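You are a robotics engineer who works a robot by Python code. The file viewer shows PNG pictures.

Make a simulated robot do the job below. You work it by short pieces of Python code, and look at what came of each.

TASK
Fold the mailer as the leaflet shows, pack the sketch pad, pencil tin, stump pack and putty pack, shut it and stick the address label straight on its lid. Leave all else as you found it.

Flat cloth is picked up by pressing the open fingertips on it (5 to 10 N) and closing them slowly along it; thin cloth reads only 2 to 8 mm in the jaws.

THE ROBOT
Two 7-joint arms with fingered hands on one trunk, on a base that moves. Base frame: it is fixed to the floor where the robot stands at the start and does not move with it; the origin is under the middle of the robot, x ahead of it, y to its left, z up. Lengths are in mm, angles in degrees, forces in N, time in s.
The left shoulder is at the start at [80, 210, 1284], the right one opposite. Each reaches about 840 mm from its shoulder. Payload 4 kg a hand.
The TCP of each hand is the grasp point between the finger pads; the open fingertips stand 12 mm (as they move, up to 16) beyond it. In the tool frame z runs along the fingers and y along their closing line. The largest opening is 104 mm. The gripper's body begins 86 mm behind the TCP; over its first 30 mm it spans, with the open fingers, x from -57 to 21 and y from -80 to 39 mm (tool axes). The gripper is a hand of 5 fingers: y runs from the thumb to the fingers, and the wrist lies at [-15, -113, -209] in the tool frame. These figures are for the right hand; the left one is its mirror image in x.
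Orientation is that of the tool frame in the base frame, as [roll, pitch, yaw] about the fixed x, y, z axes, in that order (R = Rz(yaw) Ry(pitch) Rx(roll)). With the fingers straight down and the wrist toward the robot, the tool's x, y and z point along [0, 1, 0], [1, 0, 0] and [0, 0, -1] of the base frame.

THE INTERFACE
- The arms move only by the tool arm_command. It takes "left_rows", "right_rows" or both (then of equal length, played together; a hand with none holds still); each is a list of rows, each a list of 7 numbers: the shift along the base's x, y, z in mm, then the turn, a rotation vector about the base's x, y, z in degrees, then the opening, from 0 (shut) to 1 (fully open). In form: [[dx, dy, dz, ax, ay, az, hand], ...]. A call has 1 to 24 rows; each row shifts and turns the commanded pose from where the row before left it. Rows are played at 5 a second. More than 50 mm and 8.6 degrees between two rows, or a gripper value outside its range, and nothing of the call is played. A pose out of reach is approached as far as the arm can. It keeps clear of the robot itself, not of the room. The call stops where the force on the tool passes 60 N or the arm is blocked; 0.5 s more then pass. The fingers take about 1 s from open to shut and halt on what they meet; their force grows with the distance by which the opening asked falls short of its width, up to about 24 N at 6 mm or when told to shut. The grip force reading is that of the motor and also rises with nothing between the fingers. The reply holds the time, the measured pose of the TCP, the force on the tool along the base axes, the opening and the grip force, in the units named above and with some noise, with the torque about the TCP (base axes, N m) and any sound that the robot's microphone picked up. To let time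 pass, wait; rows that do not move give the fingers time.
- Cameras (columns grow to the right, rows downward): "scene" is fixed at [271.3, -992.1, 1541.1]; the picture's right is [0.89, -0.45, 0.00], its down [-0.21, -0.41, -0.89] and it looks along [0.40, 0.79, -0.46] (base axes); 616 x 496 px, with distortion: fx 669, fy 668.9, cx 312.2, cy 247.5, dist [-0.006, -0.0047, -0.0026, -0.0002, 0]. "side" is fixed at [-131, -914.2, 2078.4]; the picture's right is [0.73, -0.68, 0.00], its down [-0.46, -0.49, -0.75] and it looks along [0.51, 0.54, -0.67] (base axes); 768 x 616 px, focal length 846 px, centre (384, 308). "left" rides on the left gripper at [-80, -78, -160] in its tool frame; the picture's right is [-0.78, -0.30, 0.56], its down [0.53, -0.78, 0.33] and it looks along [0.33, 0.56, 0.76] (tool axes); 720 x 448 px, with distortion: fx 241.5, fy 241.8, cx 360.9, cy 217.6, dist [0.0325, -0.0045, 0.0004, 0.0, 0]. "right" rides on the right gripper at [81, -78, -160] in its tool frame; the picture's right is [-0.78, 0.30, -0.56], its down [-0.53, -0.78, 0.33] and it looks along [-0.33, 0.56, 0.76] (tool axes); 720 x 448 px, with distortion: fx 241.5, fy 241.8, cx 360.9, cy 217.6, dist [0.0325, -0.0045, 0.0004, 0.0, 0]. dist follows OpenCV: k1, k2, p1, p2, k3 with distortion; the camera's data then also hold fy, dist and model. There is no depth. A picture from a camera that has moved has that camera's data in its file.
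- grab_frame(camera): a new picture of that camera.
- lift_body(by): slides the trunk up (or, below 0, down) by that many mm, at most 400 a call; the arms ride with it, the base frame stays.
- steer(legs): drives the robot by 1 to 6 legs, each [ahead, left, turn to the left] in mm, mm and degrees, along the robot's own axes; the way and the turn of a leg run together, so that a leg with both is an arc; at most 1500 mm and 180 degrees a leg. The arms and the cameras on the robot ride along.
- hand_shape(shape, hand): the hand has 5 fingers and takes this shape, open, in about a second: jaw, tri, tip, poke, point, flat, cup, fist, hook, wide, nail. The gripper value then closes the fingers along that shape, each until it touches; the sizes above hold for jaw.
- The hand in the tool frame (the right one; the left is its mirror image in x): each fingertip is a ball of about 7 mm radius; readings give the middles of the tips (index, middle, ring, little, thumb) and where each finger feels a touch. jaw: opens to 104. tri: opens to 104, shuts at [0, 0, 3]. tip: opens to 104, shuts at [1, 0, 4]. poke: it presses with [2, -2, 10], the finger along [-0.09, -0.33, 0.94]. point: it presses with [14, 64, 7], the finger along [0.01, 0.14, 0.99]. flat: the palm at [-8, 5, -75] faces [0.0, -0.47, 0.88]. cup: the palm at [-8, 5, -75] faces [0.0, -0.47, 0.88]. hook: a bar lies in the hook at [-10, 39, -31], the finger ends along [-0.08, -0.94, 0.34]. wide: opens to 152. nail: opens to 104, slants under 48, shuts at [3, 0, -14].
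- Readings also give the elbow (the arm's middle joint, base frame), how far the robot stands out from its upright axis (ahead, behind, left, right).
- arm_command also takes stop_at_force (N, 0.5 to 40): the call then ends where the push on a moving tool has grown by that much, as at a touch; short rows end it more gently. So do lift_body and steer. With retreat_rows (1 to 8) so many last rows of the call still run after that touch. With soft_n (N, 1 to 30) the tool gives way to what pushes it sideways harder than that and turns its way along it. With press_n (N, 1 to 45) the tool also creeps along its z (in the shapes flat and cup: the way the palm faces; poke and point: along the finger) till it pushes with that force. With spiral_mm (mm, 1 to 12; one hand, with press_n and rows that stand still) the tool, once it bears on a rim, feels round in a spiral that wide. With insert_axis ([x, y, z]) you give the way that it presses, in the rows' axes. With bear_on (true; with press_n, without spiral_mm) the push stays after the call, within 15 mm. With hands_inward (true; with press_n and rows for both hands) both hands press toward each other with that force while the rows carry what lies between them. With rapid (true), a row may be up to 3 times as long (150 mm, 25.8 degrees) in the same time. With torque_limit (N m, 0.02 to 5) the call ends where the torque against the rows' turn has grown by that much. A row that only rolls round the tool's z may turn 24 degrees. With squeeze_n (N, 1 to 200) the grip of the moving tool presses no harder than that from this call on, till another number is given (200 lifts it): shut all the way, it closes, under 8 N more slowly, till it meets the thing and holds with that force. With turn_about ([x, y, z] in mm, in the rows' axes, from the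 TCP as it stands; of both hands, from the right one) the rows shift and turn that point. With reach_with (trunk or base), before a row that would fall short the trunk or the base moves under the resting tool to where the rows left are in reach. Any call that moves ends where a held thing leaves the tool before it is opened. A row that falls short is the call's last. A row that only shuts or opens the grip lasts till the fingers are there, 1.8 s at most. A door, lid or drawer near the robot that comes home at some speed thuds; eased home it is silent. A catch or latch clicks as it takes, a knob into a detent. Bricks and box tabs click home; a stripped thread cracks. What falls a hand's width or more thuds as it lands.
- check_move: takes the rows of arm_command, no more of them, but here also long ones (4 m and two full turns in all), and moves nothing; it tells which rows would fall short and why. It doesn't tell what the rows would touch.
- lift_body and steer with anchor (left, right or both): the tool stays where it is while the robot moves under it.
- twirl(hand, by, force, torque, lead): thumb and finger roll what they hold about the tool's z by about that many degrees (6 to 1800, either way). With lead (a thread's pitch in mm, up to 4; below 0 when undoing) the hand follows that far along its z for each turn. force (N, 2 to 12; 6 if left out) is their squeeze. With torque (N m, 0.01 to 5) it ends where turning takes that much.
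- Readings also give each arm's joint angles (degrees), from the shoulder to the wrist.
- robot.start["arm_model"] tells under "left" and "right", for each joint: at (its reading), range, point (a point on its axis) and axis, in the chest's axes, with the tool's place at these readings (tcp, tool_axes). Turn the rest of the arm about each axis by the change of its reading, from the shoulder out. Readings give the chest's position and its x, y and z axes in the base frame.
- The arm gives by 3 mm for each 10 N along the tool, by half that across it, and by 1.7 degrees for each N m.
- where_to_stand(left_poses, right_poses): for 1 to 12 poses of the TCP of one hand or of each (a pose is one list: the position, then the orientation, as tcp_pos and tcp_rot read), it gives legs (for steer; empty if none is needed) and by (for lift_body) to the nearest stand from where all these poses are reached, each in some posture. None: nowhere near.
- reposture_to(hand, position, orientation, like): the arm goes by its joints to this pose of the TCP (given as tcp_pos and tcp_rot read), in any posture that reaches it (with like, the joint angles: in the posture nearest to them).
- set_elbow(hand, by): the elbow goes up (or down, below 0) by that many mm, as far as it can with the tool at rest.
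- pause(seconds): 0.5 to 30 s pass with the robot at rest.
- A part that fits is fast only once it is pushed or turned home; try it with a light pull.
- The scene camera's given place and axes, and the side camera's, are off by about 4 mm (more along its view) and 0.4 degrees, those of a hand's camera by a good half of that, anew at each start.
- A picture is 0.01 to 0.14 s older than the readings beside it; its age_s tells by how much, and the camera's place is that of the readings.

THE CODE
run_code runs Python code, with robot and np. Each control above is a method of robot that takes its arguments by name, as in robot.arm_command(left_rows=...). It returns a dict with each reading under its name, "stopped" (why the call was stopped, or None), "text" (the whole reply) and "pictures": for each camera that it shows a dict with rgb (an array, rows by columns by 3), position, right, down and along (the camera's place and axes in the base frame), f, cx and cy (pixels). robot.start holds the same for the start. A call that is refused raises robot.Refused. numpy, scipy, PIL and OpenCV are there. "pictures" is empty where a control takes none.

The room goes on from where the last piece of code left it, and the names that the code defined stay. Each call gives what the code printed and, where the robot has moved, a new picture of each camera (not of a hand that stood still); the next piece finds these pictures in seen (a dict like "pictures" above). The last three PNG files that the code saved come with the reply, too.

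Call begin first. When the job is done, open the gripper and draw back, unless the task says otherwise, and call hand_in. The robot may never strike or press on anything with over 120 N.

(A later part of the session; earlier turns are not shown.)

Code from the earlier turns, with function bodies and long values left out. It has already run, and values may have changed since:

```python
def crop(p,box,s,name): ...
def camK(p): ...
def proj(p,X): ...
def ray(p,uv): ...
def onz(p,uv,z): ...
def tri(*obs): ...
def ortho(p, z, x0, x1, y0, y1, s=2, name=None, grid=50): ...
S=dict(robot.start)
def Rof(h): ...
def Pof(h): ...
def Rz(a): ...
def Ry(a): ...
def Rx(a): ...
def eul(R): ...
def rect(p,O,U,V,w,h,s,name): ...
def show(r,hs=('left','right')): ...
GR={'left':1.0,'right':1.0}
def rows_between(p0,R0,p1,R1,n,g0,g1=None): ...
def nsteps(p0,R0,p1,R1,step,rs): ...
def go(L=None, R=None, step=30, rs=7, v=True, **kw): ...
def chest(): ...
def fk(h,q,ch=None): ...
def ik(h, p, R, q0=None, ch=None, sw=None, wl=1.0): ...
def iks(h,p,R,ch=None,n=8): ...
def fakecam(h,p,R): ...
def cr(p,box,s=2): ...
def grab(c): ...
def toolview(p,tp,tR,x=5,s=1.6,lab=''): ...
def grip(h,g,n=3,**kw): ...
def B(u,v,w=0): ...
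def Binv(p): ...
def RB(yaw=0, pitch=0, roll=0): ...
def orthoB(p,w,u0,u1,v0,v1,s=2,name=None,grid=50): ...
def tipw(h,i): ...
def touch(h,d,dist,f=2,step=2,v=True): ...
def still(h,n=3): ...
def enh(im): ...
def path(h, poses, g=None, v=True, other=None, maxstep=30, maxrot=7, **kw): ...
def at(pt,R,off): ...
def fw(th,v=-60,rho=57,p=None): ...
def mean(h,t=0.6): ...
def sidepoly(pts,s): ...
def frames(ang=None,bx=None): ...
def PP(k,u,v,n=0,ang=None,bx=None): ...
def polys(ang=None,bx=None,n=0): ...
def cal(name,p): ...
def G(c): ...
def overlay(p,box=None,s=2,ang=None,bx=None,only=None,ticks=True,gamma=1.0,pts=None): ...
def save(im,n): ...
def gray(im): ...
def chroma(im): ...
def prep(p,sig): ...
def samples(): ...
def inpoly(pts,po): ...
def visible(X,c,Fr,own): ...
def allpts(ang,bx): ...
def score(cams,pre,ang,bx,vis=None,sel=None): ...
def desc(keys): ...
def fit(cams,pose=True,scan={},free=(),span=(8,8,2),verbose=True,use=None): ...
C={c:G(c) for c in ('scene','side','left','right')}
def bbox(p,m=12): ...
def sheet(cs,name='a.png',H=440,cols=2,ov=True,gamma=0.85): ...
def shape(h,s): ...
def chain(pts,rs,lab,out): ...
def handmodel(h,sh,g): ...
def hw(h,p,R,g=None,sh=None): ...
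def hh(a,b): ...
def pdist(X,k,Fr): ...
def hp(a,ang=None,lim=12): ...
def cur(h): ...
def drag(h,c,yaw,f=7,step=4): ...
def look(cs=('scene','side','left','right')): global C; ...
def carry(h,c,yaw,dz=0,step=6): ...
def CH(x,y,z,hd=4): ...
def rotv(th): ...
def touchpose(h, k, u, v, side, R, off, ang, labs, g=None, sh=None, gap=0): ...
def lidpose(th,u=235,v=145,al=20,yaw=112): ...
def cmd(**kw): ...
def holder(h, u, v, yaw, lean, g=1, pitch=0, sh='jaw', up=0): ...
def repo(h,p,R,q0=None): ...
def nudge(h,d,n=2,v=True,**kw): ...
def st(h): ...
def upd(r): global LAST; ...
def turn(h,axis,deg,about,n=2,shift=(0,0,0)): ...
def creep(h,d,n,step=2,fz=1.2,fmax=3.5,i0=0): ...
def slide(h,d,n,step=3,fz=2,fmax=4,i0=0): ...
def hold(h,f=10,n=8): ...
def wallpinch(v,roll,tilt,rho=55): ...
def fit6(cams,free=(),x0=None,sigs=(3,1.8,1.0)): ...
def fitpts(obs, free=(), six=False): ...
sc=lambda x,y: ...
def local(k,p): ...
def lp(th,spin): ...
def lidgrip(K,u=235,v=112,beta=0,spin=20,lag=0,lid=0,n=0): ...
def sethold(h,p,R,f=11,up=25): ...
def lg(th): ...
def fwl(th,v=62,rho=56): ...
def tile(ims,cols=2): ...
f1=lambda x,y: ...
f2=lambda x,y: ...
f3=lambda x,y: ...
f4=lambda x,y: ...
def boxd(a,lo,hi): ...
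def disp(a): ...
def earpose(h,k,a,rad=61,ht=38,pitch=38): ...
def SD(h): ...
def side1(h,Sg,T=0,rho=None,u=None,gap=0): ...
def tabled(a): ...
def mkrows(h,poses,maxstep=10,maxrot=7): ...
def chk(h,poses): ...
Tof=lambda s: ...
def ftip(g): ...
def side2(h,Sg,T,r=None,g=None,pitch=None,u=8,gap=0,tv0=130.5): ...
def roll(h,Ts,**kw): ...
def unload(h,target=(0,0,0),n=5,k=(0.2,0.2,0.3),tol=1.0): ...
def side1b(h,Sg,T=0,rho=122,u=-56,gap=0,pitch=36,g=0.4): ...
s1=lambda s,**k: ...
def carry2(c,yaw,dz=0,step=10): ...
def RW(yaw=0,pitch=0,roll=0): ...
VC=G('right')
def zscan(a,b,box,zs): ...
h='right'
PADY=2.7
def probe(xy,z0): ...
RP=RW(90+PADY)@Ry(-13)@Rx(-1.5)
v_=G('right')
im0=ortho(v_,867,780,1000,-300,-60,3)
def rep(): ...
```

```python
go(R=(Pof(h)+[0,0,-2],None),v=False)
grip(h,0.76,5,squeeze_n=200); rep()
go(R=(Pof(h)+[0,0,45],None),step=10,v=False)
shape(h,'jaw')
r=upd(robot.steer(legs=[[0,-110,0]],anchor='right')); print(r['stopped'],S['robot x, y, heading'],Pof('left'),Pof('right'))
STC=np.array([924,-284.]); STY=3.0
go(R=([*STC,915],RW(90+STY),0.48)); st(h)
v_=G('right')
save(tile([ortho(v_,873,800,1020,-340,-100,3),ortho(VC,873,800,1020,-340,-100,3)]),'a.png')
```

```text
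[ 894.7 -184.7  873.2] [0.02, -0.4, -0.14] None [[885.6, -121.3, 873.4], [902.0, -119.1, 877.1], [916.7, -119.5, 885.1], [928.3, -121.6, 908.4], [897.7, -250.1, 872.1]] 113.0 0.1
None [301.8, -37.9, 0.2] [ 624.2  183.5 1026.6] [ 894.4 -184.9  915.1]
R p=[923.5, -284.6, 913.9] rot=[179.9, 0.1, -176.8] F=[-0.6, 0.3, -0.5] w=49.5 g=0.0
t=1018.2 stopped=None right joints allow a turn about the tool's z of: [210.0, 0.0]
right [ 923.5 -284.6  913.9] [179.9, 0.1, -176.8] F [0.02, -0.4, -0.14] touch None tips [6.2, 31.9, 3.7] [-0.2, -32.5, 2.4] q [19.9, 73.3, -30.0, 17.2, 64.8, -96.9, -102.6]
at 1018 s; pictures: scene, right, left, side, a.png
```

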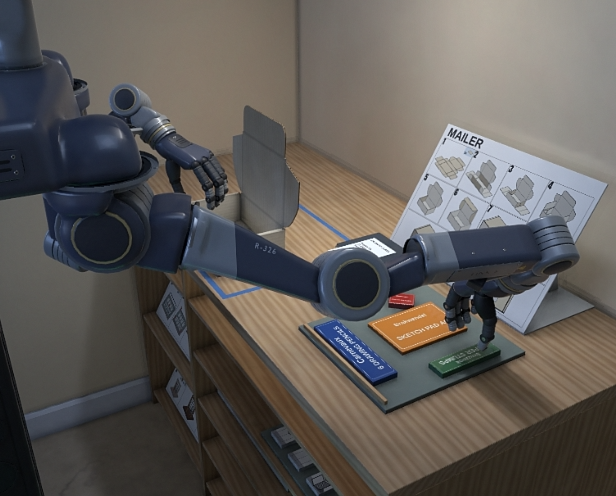

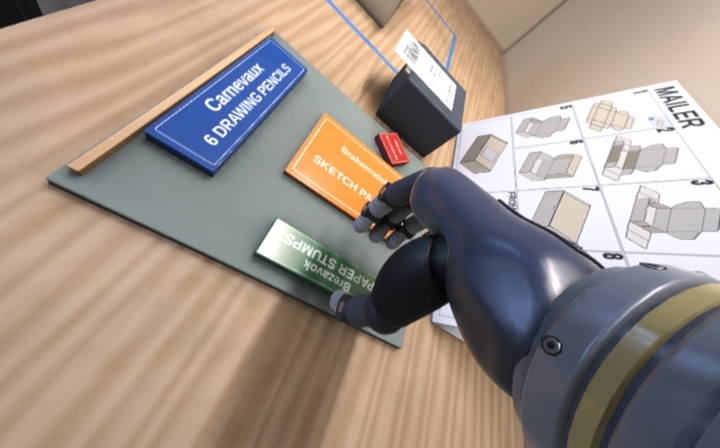

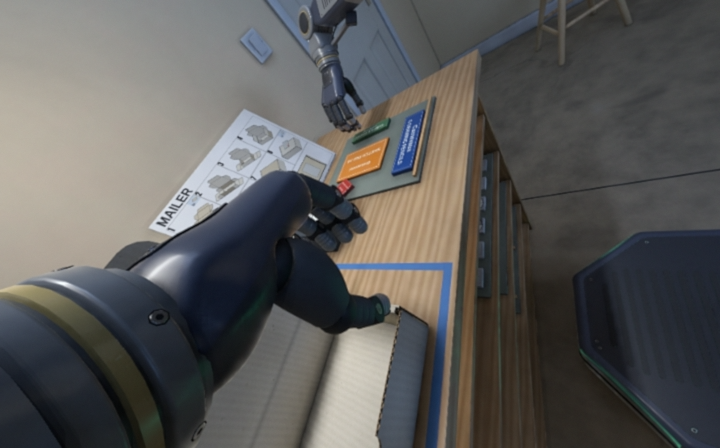

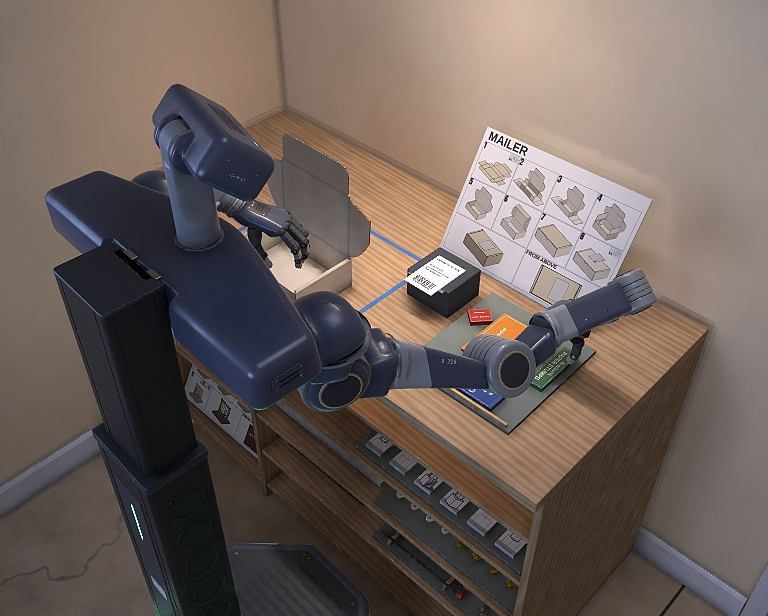

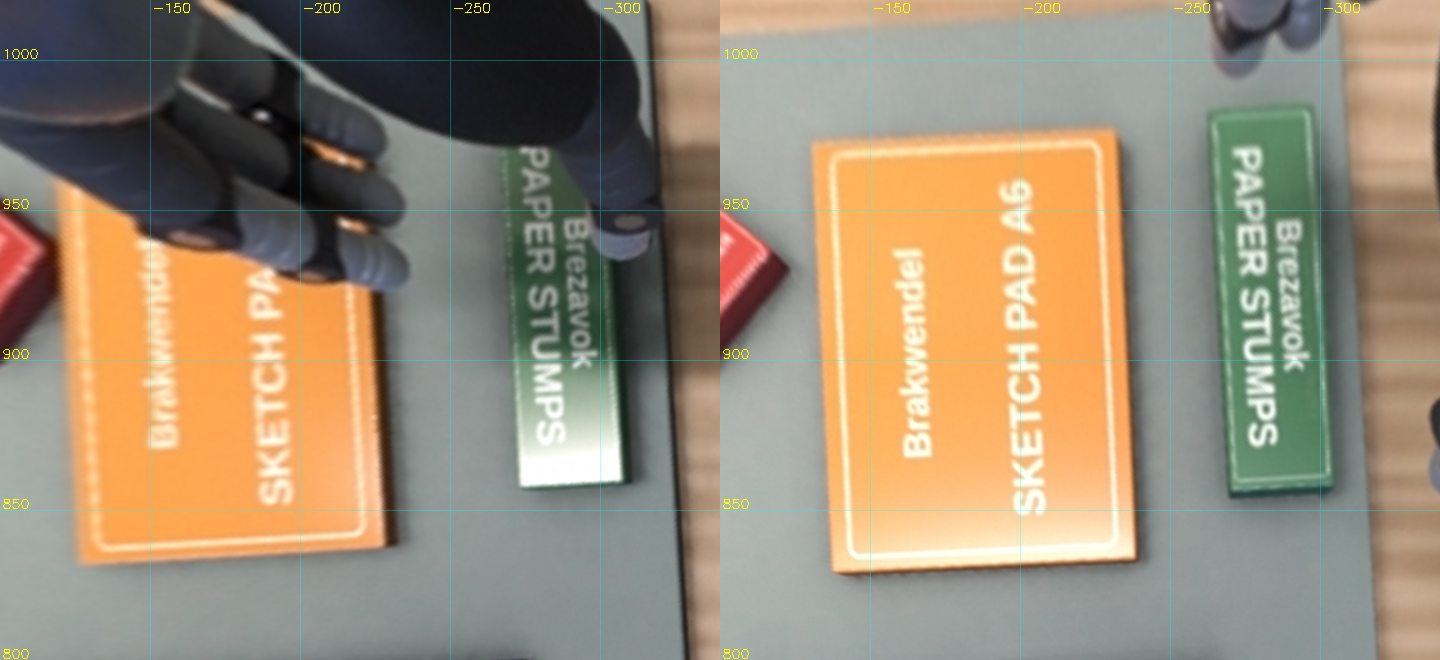

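```python
go(R=([920,-285,890],RW(90+STY),0.48),v=False); go(R=([920,-285,874],None),step=5,v=False)
cmd(right_rows=[[0,0,0,0,0,0,GR[h]]]*8,press_n=1.5,insert_axis=[0,0,-1]); rep()
grip(h,0,6,squeeze_n=10); rep()
go(R=(Pof(h)+[0,0,8],None),step=2,v=False); rep()
look()
save(tile([cr(C['scene'],(410,290,530,400),6),cr(C['right'],(220,140,460,380),3)]),'a.png')
```

```text
[ 921.  -285.5  870. ] [0.69, -0.45, 1.82] [[9.8, 34.8, 11.7], None, None, None, None] [[913.0, -254.0, 866.2], [930.0, -253.0, 866.5], [946.0, -250.9, 870.0], [960.6, -248.3, 882.2], [922.9, -317.9, 867.7]] 49.9 0.1
[ 919.9 -283.4  870.5] [-0.83, 2.19, 3.97] [[6.2, 19.7, 7.4], [-11.0, 15.1, 4.4], [-27.0, 14.7, 1.0], None, [-0.6, -19.4, 3.1]] [[912.0, -261.0, 866.1], [929.3, -261.4, 865.4], [946.2, -261.7, 869.8], [961.0, -264.0, 882.5], [921.3, -308.3, 867.6]] 30.3 9.9
[ 922.5 -284.9  875.6] [0.08, 0.08, -0.21] [[5.7, 17.2, 3.5], [-11.1, 15.9, 4.0], [-27.2, 15.0, 1.3], None, [-0.1, -19.9, 2.5]] [[914.8, -264.4, 872.2], [931.8, -262.9, 870.6], [948.8, -263.2, 875.1], [963.5, -265.4, 887.8], [923.9, -309.8, 872.9]] 29.9 10.2
at 1027 s; pictures: scene, right, side, a.png
```

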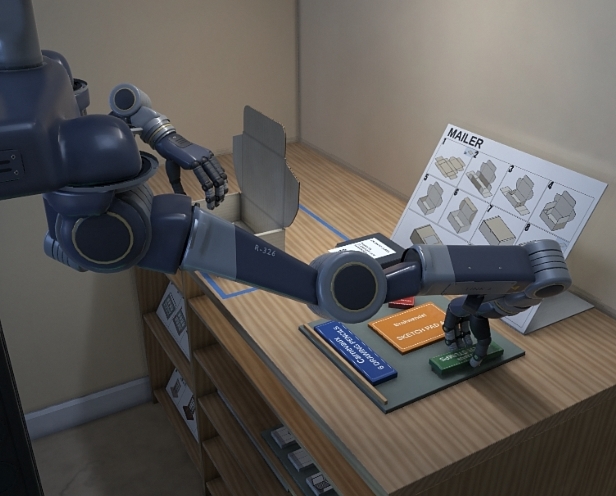

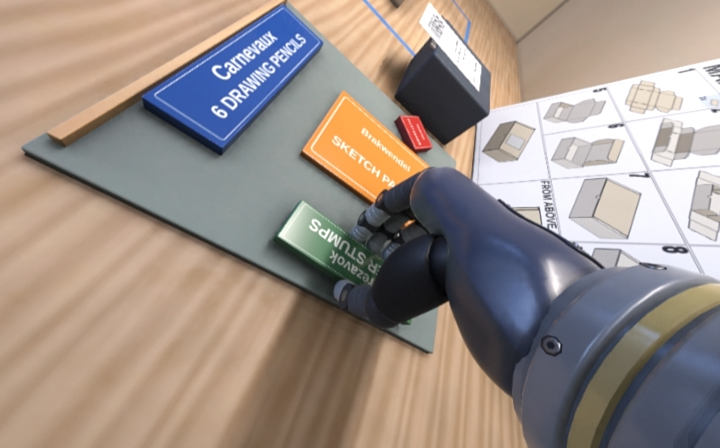

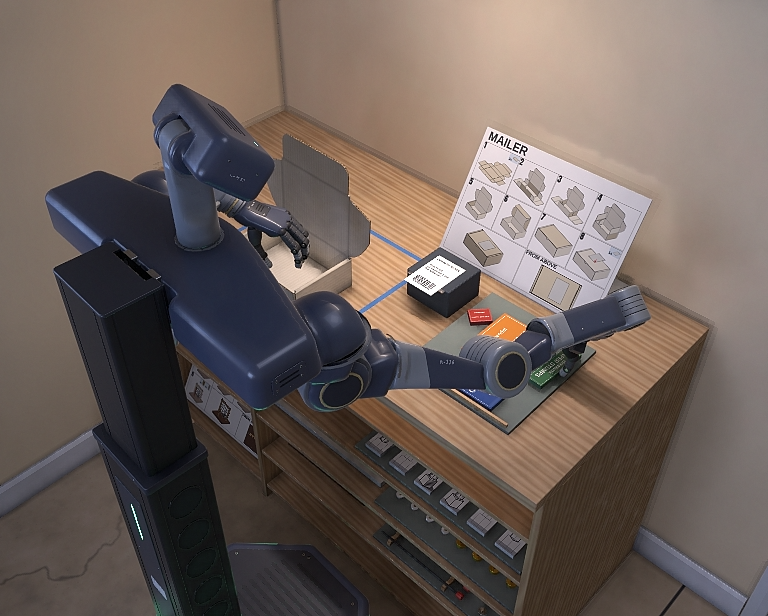

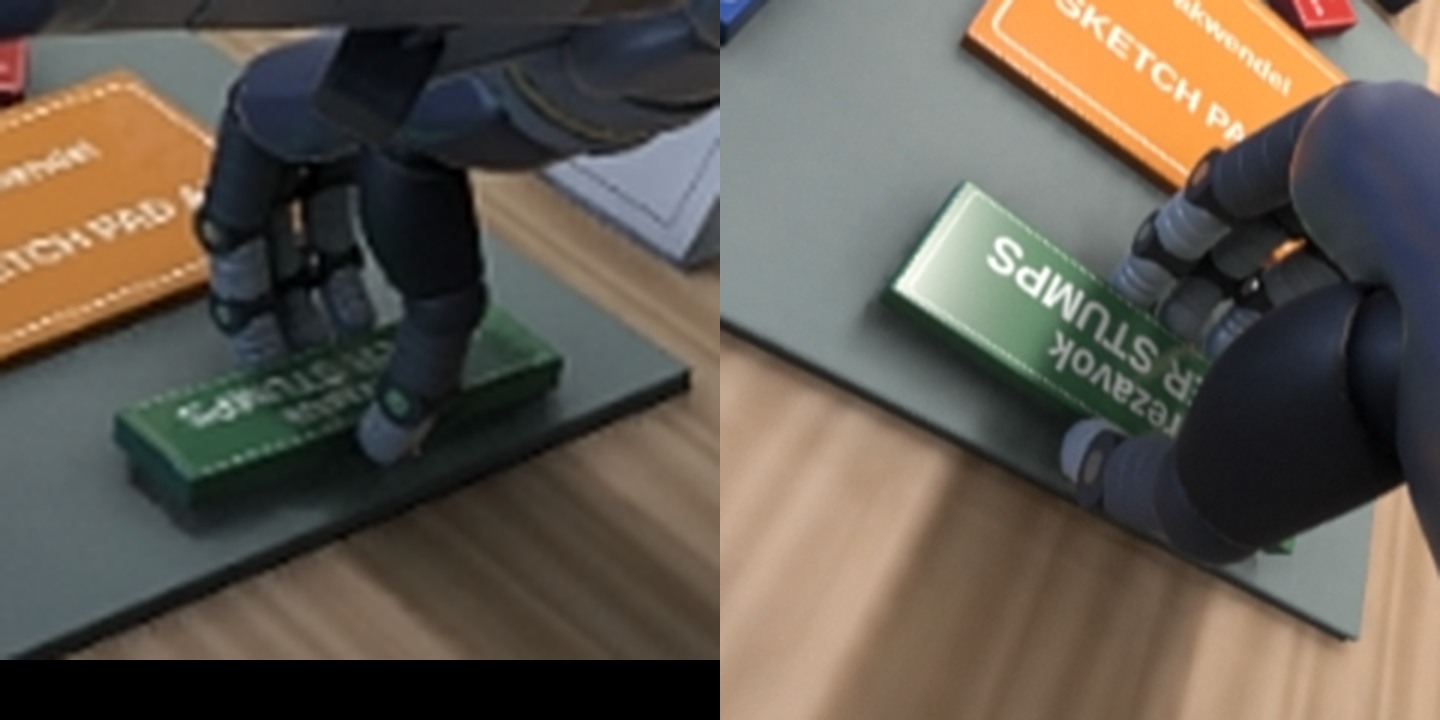

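```python
go(L=([620,300,1040],None),R=(Pof(h)+[0,0,35],None),step=15,v=False)
go(R=([800,-150,910],RW(50)),v=False)
go(R=([760,15,905],RW(10)),v=False); st(h); print(S['right_elbow'],S['right_gripper_width'])
go(R=([760,15,868],None),step=8,v=False)
go(R=([760,15,862],None),step=2,v=False); rep()
unload(h,target=(0,0,1),k=(0,0,0.4),n=3,tol=0.6)
grip(h,0.48,5,squeeze_n=200)
go(R=([760,15,930],None),step=15,v=False)
go(R=([800,-200,930],RW(30),0.5),v=False)
look()
save(tile([ortho(C['right'],867,780,1020,-340,-40,3),cr(C['side'],(350,280,600,440),3)]),'a.png')
```

```text
right [759.1  16.3 903.5] [179.8, -0.3, 100.0] F [0.08, 0.08, -0.21] touch [[6.2, 16.3, 4.4], [-11.3, 16.6, 3.4], [-28.0, 14.9, 2.4], None, [0.3, -19.6, 2.4]] tips [6.5, 20.9, 3.4] [0.0, -24.9, 3.0] q [-8.3, 29.7, -41.8, 98.0, -4.2, -91.6, 40.4]
[519.2, -239.9, 952.1] 29.3
[760.1  14.1 861.6] [-0.18, 0.8, 2.12] [[7.0, 17.4, 5.1], [-11.0, 15.9, 4.3], [-28.2, 14.5, 1.0], None, [-0.3, -19.8, 2.8]] [[779.5, 23.8, 858.3], [783.1, 7.1, 856.6], [784.8, -9.9, 861.7], [784.3, -24.8, 873.7], [735.6, 9.3, 858.6]] 29.3 10.3
unload right [759.9  13.9 862. ] [-0.25, -0.26, 0.15] 29.3 10.2
at 1046 s; pictures: scene, right, left, side, a.png
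```

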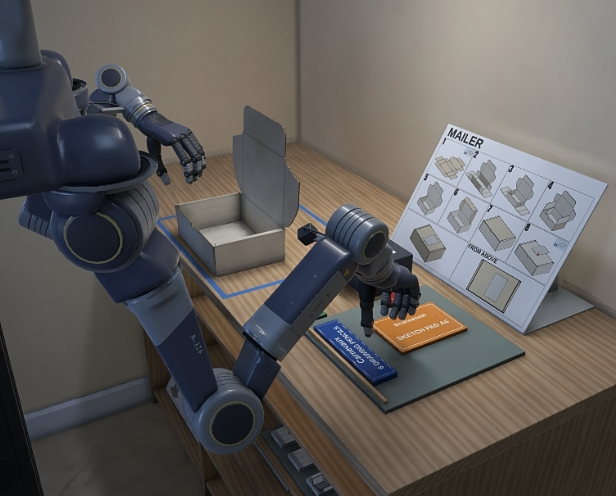

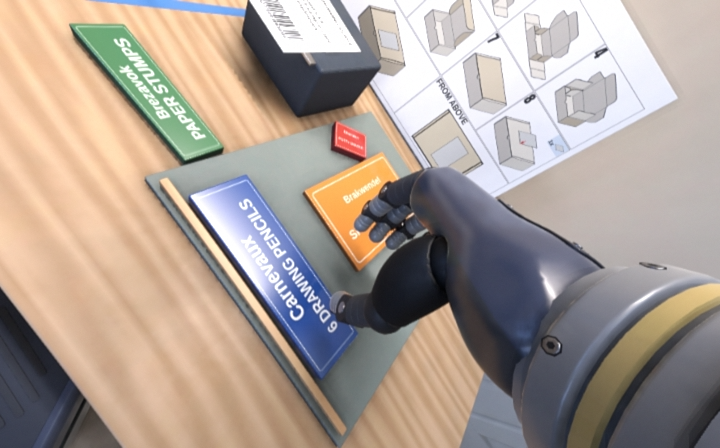

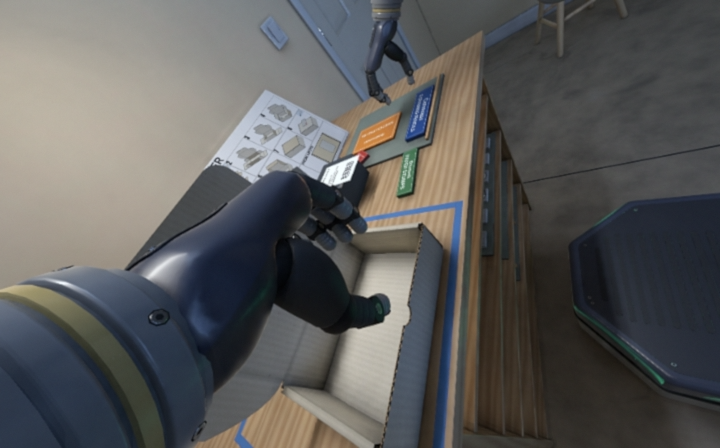

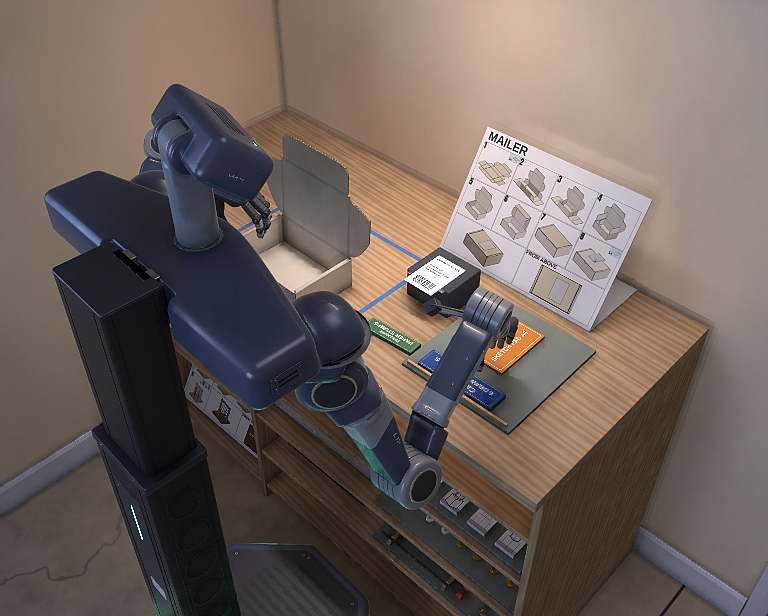

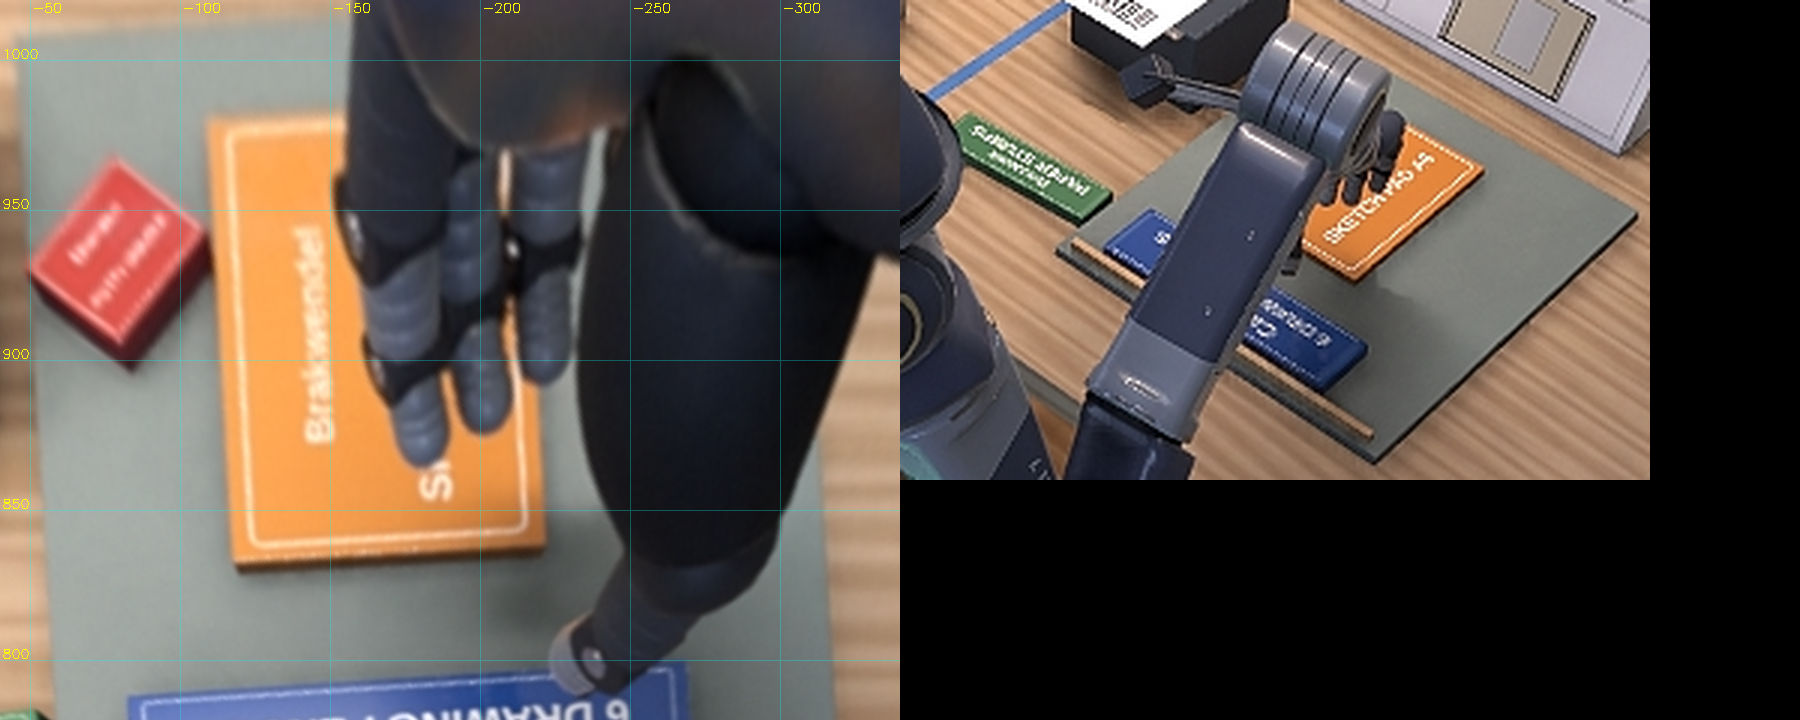

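```python
PADC=np.array([909,-166.]); PADY=3.3
go(R=([850,-175,925],RW(70),0.5),v=False)
shape(h,'wide')
RP=RW(90+PADY)@Ry(-9)@Rx(-0.5)
pg=np.r_[PADC+Rz(PADY)[:2,:2]@[-42,0],867]
go(R=(pg+[0,0,25],RP,0.78),v=False); grip(h,0.78,3)
go(R=(pg+[0,0,3],RP),step=6,v=False)
cmd(right_rows=[[0,0,0,0,0,0,GR[h]]]*8,press_n=2,insert_axis=[0,0,-1]); rep()
grip(h,0,8,squeeze_n=4); rep()
cmd(right_rows=[[0,-5,0,0,0,0,0]]*14,press_n=2,insert_axis=[0,0,-1]); rep()
look()
save(tile([ortho(C['right'],867,780,1020,-340,-40,3),cr(C['scene'],(360,270,530,400),5)]),'a.png')
```

```text
[ 867.  -168.7  865.4] [-0.39, -0.45, 1.64] [None, [-7.2, 69.7, 6.6], None, None, [0.6, -67.5, 5.2]] [[857.8, -103.1, 866.2], [874.6, -102.4, 867.7], [889.3, -100.4, 874.7], [902.2, -104.3, 896.3], [870.0, -235.2, 867.3]] 119.0 0.0
[ 866.3 -169.   867.7] [-1.34, -0.79, 7.55] [[5.8, 56.9, 4.1], [-7.3, 64.5, 11.1], None, None, [0.7, -57.0, 4.0]] [[858.1, -110.1, 865.4], [874.8, -106.4, 867.4], [889.7, -111.7, 873.0], [903.1, -113.6, 893.1], [869.5, -228.3, 866.6]] 104.6 4.4
[ 866.8 -238.3  867.5] [-0.47, 1.4, 1.76] [[5.7, 54.2, 0.7], [-10.5, 52.3, 3.9], None, None, [0.7, -52.4, 2.2]] [[858.0, -179.1, 864.5], [874.6, -179.1, 865.6], [890.1, -182.0, 872.7], [903.8, -184.1, 891.7], [870.2, -297.4, 865.2]] 100.3 4.0
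at 1061 s; pictures: scene, right, side, a.png
```

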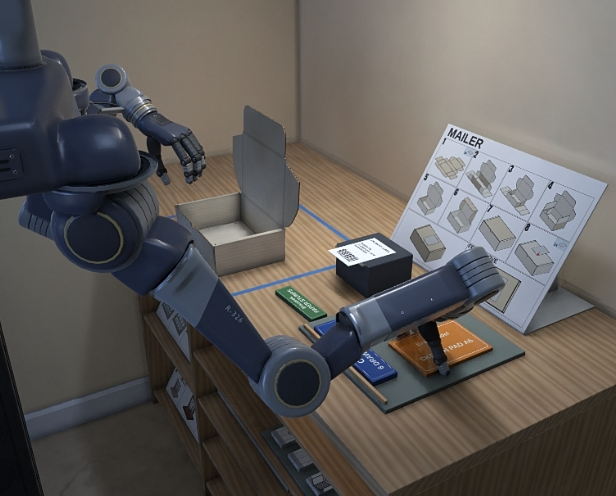

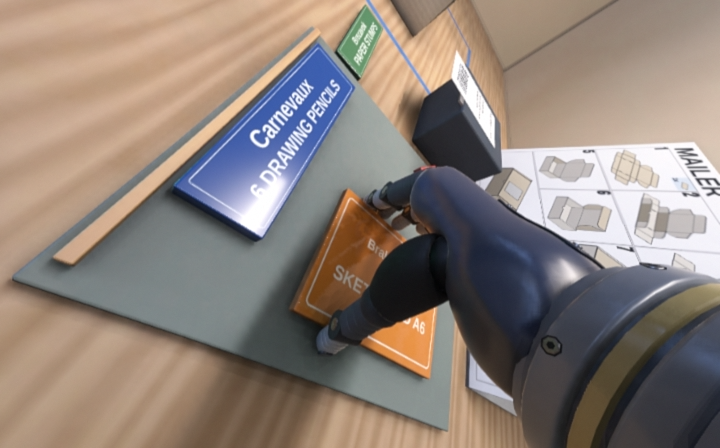

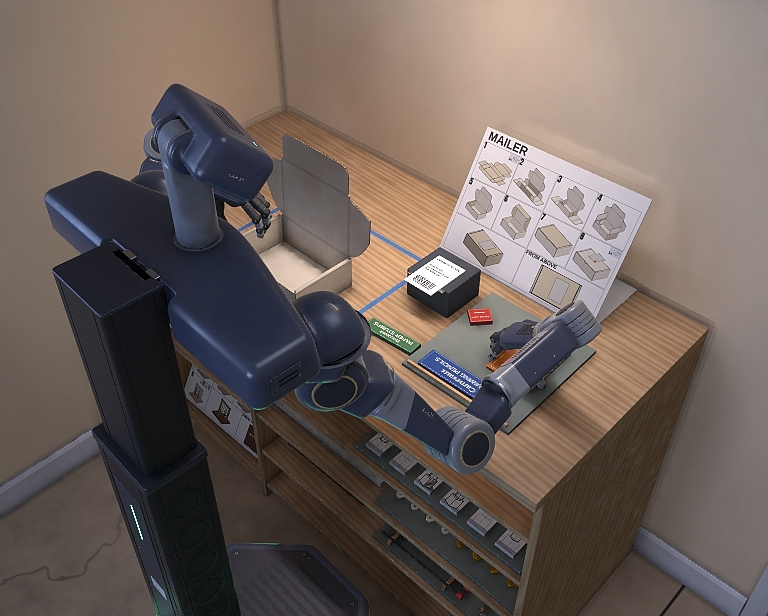

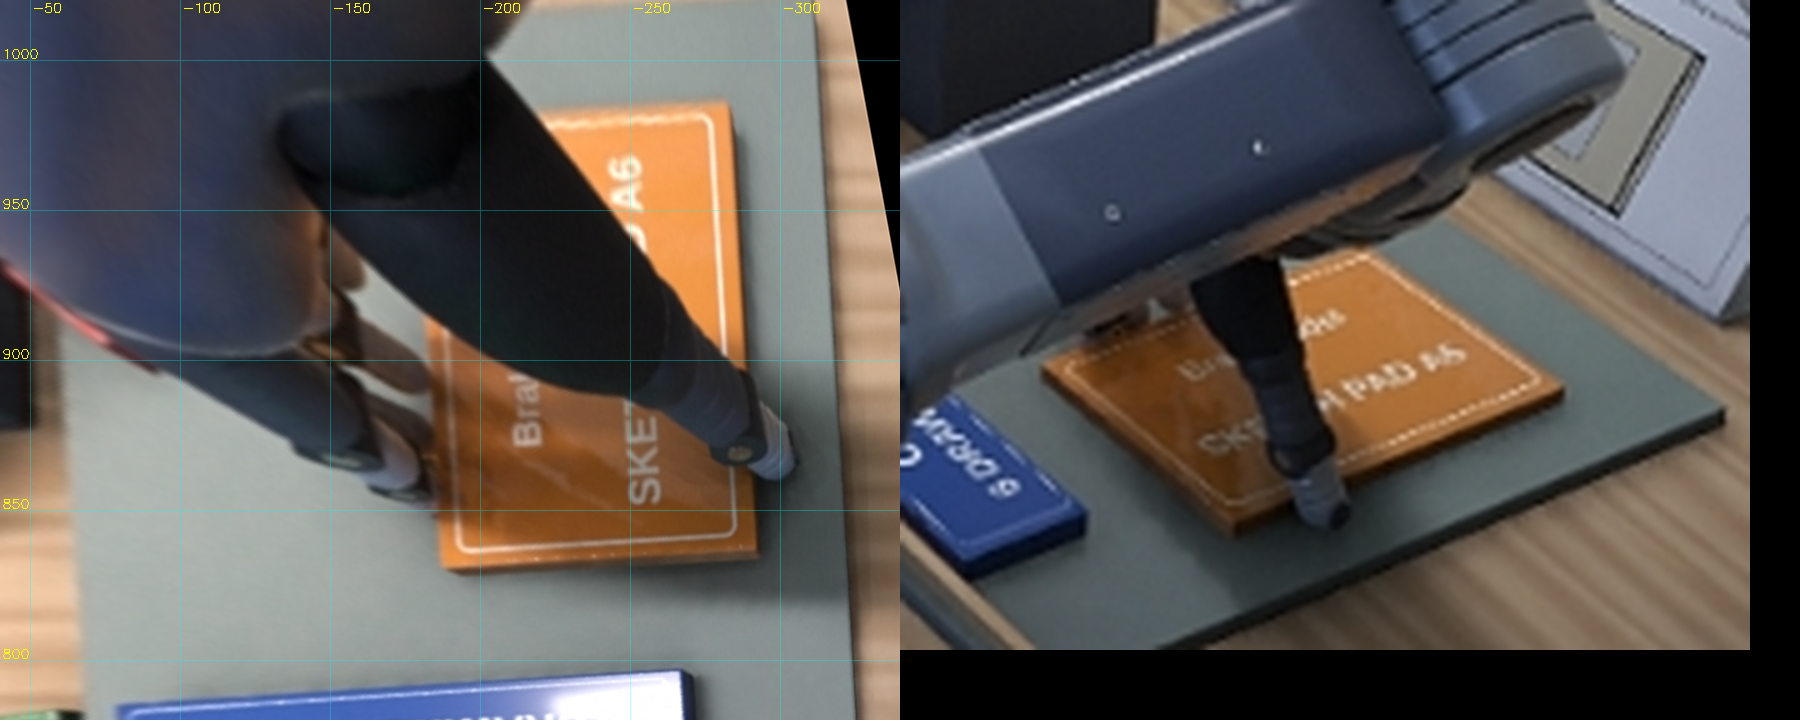

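```python
c=np.array([908,-235,867.])
cmd(right_rows=[[0,0,0,0,0,-5,0]]*18,press_n=2,insert_axis=[0,0,-1],turn_about=(c-Pof(h)).tolist()); rep()
cmd(right_rows=[[0.25,-5,0,0,0,0,0]]*12,press_n=2,insert_axis=[0,0,-1]); rep(); st(h); print(S['right_elbow'])
look()
save(tile([ortho(C['right'],867,780,1020,-420,-120,3),cr(C['scene'],(380,290,550,420),5)]),'a.png')
```

```text
[ 904.  -194.4  868.1] [-0.09, 0.2, 1.23] [[6.3, 52.3, 2.2], [-12.5, 53.0, 4.3], [-25.9, 52.6, 7.7], None, [0.1, -53.4, 1.2]] [[961.9, -184.8, 865.0], [963.1, -203.1, 867.2], [958.3, -217.1, 872.4], [958.6, -231.2, 892.3], [845.1, -198.2, 865.8]] 102.4 3.7
[ 905.6 -253.1  868.7] [-0.53, 1.5, 1.71] [[7.2, 53.1, 1.7], [-10.3, 52.4, 3.9], None, None, [1.3, -51.5, 2.0]] [[963.7, -245.1, 864.9], [965.4, -260.5, 867.0], [961.3, -277.7, 872.5], [960.1, -290.0, 892.7], [846.6, -256.4, 866.6]] 101.0 3.9
right [ 905.7 -253.   868.7] [179.6, 9.0, 93.1] F [-0.53, 1.5, 1.71] touch [[7.2, 53.1, 1.7], [-10.3, 52.4, 3.9], None, None, [1.3, -51.5, 2.0]] tips [5.3, 58.3, 3.4] [0.1, -59.2, 1.7] q [16.5, 32.2, -24.5, 80.9, 2.1, -73.4, 3.1]
[518.9, -296.8, 957.5]
at 1069 s; pictures: scene, right, side, a.png
```

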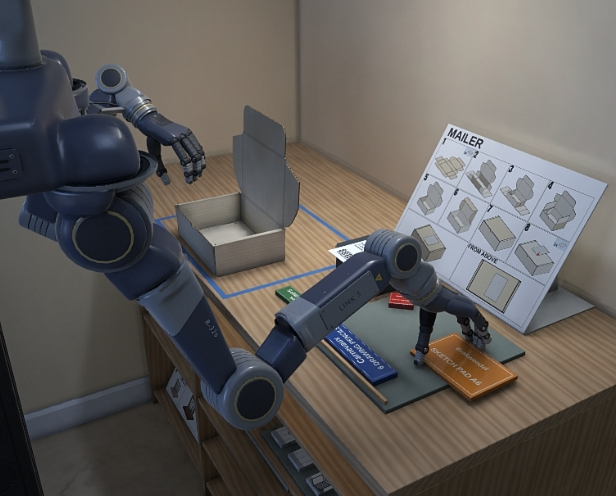

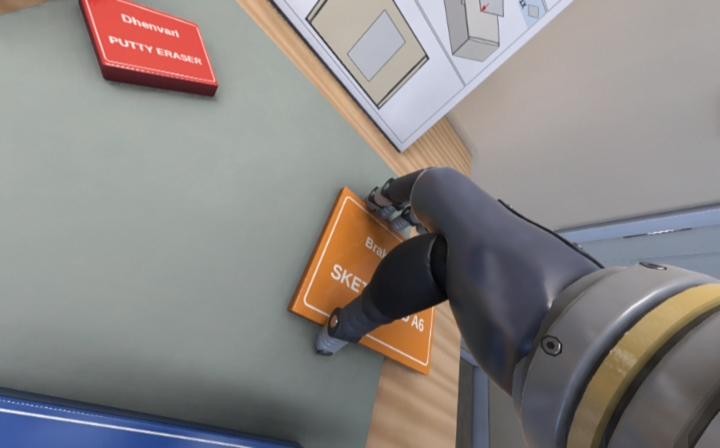

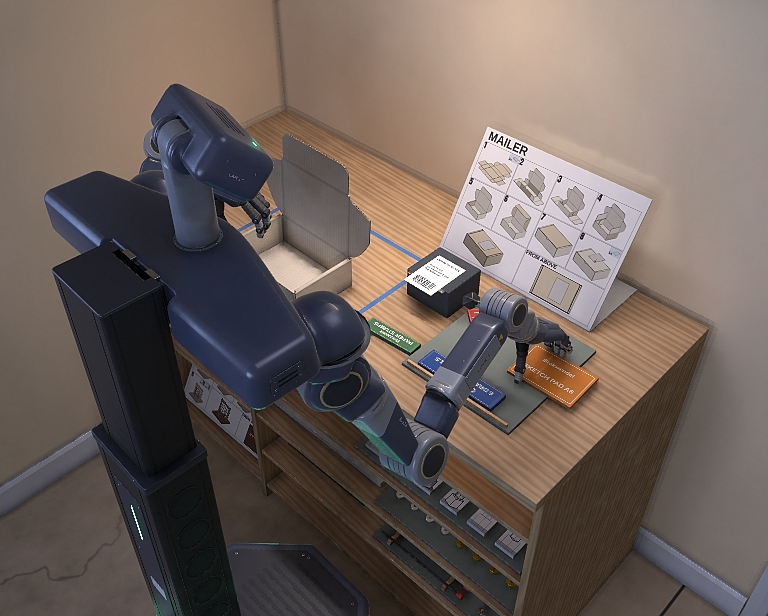

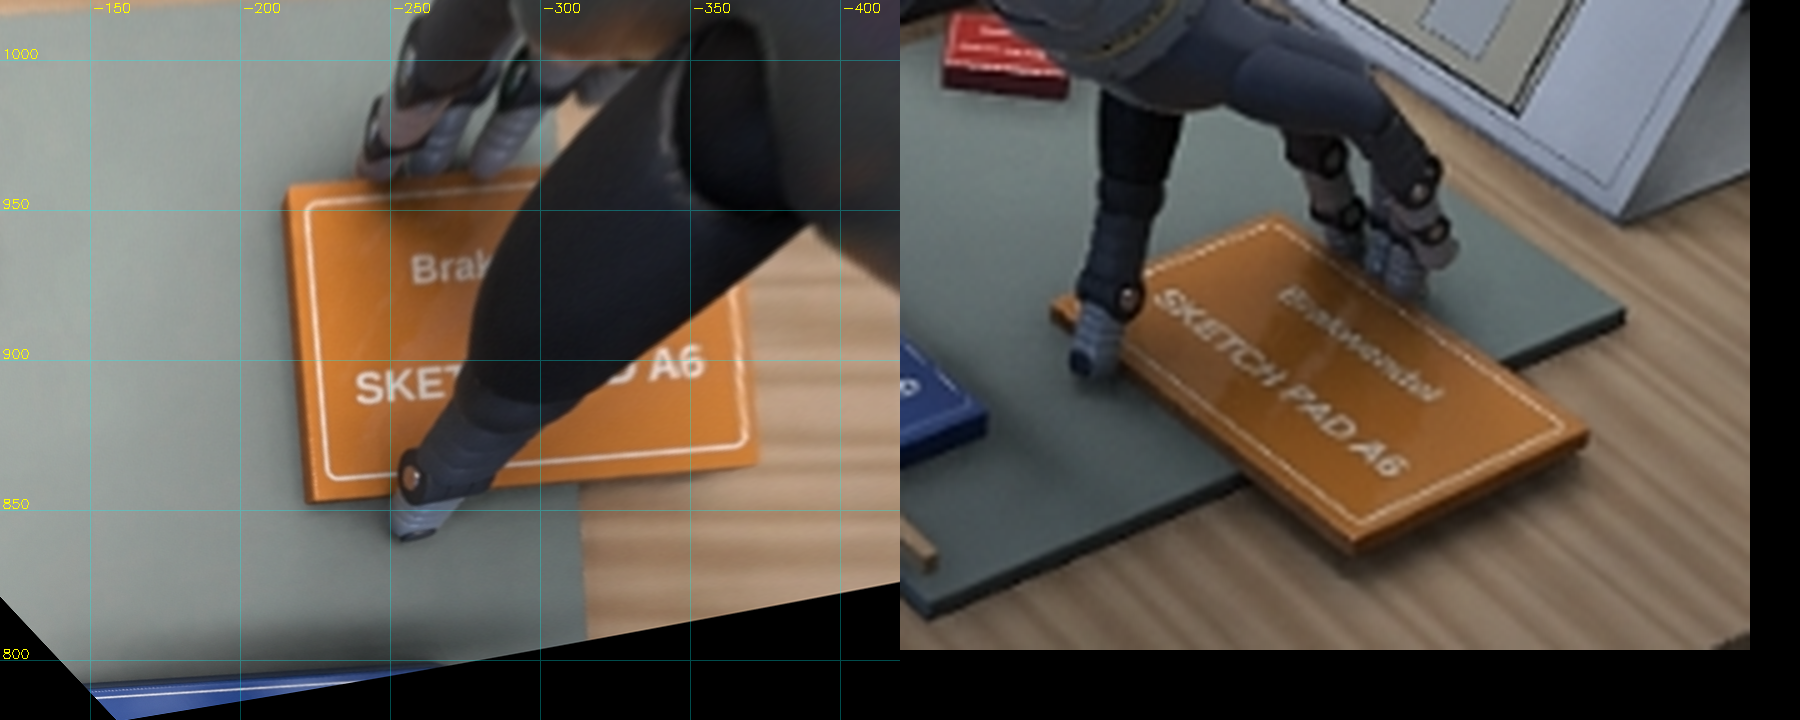

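```python
cmd(right_rows=[[0.2,-3.3,0,0,0,0,0]]*4,press_n=2,insert_axis=[0,0,-1]); rep()
grip(h,0.8,5,squeeze_n=200)
go(R=(Pof(h)+[0,0,25],None),step=8,v=False)
go(R=([912,-334,893],RW(4.5)@Ry(-2)),v=False)
v_=G('right'); 
save(tile([ortho(v_,867,800,1020,-420,-200,3),ortho(v_,860,800,1020,-420,-200,3)]),'a.png'); rep()
```

```text
[ 906.9 -267.3  868.8] [-0.24, 1.65, 1.84] [[6.0, 52.6, 2.1], [-11.0, 54.7, 4.2], [-25.5, 54.2, 6.6], None, [0.5, -52.1, 1.9]] [[965.0, -259.9, 865.0], [966.7, -275.3, 867.1], [962.6, -292.5, 872.5], [961.3, -304.7, 892.8], [849.4, -272.0, 866.4]] 103.2 3.7
[ 913.1 -333.1  892.2] [0.05, -0.39, 0.1] None [[979.4, -322.1, 894.3], [981.7, -338.2, 893.9], [983.5, -355.1, 897.9], [980.2, -370.1, 916.8], [845.2, -338.0, 896.6]] 122.0 0.1
at 1076 s; pictures: scene, right, side, a.png
```

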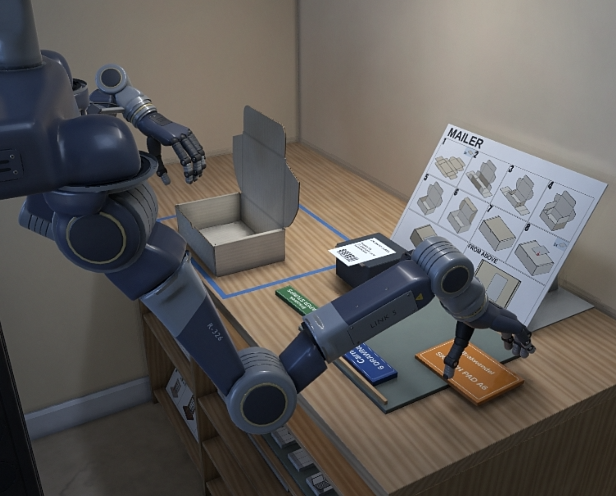

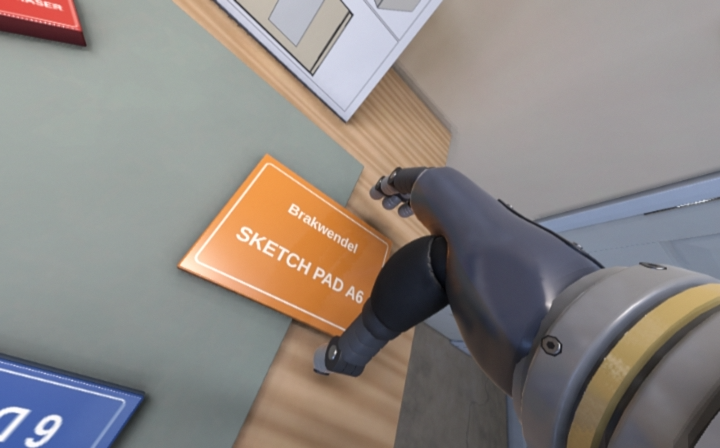

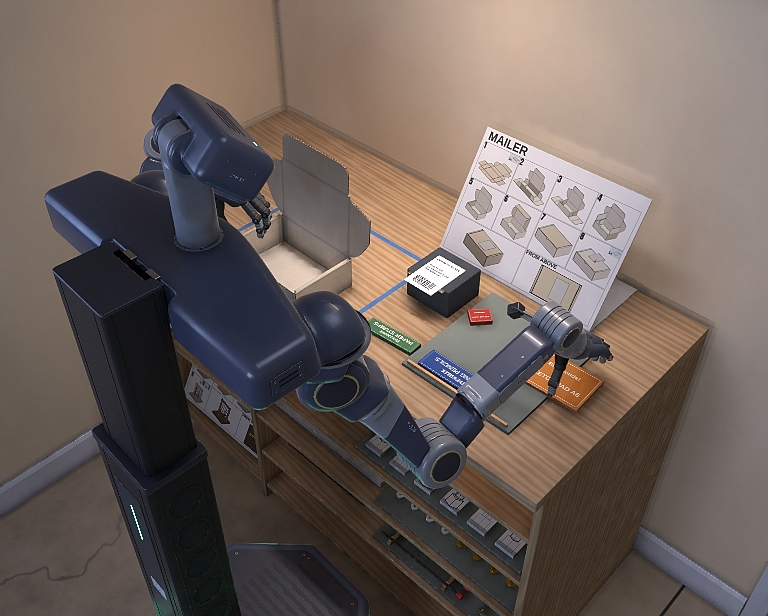

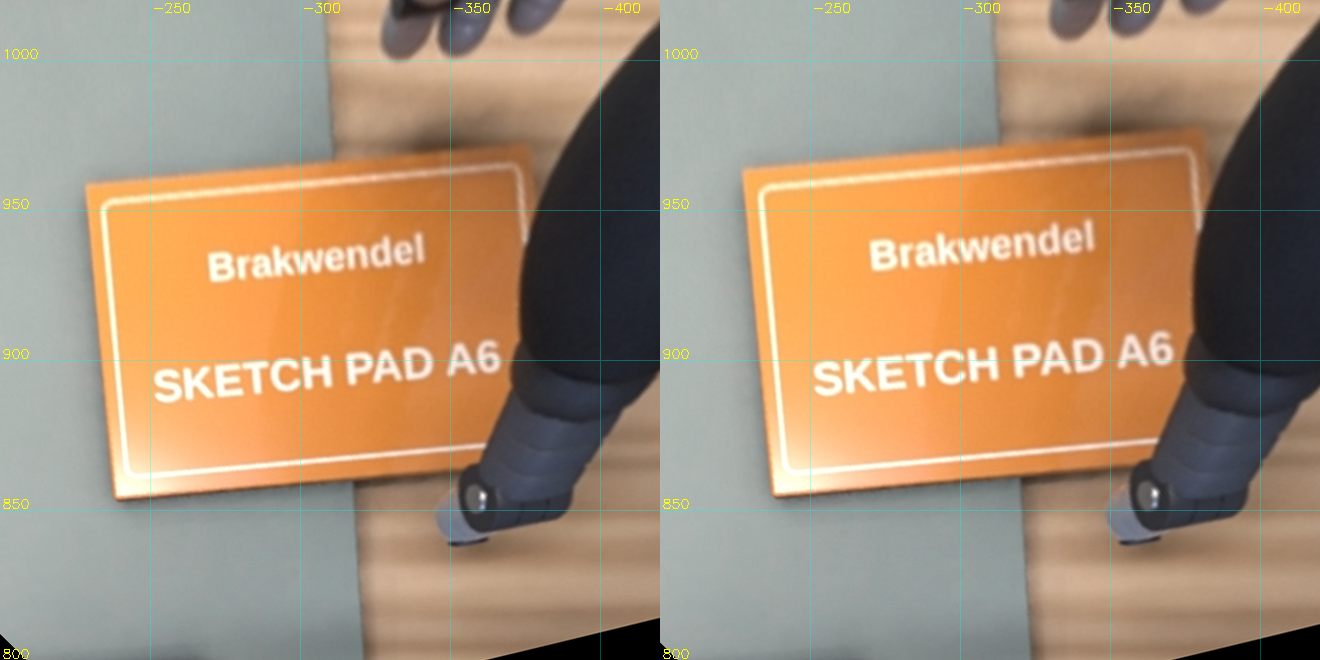

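```python
RP=RW(4.9)@Ry(-2)@Rx(-0.5)
go(R=([914.5,-334,875],RP,0.77),step=8,v=False)
go(R=([914.5,-334,863],RP),step=3,v=False); rep()
grip(h,0,8,squeeze_n=12); rep()
go(R=(Pof(h)+[0,0,5],None),step=1,v=False); rep()
go(R=(Pof(h)+[0,0,10],None),step=2,v=False); rep()
look()
save(tile([cr(C['right'],(220,140,460,400),3),cr(C['scene'],(400,300,550,420),6)]),'a.png')
```

```text
[ 913.9 -334.1  863.5] [-0.23, 0.21, 0.14] None [[978.3, -322.5, 865.7], [979.1, -339.1, 864.8], [982.6, -355.3, 869.1], [980.2, -370.7, 888.7], [848.8, -339.2, 865.5]] 117.6 0.0
[ 914.1 -335.1  864.8] [0.07, -0.14, 1.53] [[6.4, 52.1, -1.2], [-11.9, 52.5, 2.8], [-28.4, 52.4, 0.4], None, [-0.2, -53.1, -2.3]] [[971.4, -324.2, 862.0], [971.8, -340.6, 863.5], [974.3, -357.9, 866.3], [965.3, -371.9, 881.6], [855.9, -340.1, 862.8]] 98.1 11.8
[ 914.4 -335.1  868.1] [0.16, 0.14, -0.3] [[5.7, 52.0, -0.4], [-11.3, 52.6, 3.4], [-26.6, 51.7, 0.2], None, [0.2, -52.7, -0.6]] [[971.7, -324.0, 865.3], [972.6, -341.8, 864.9], [974.1, -356.7, 870.0], [967.0, -372.2, 885.6], [856.2, -340.2, 866.5]] 102.1 11.7
[ 915.7 -336.4  878.2] [0.08, -0.21, -0.78] [[7.0, 51.4, 1.4], [-10.5, 52.1, 3.7], [-27.1, 52.8, -0.2], None, [-1.2, -53.3, -0.3]] [[973.0, -325.5, 875.2], [973.9, -343.3, 874.8], [975.4, -358.2, 879.9], [968.4, -374.1, 895.2], [855.5, -342.5, 875.5]] 101.6 12.9
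at 1086 s; pictures: scene, right, side, a.png
```

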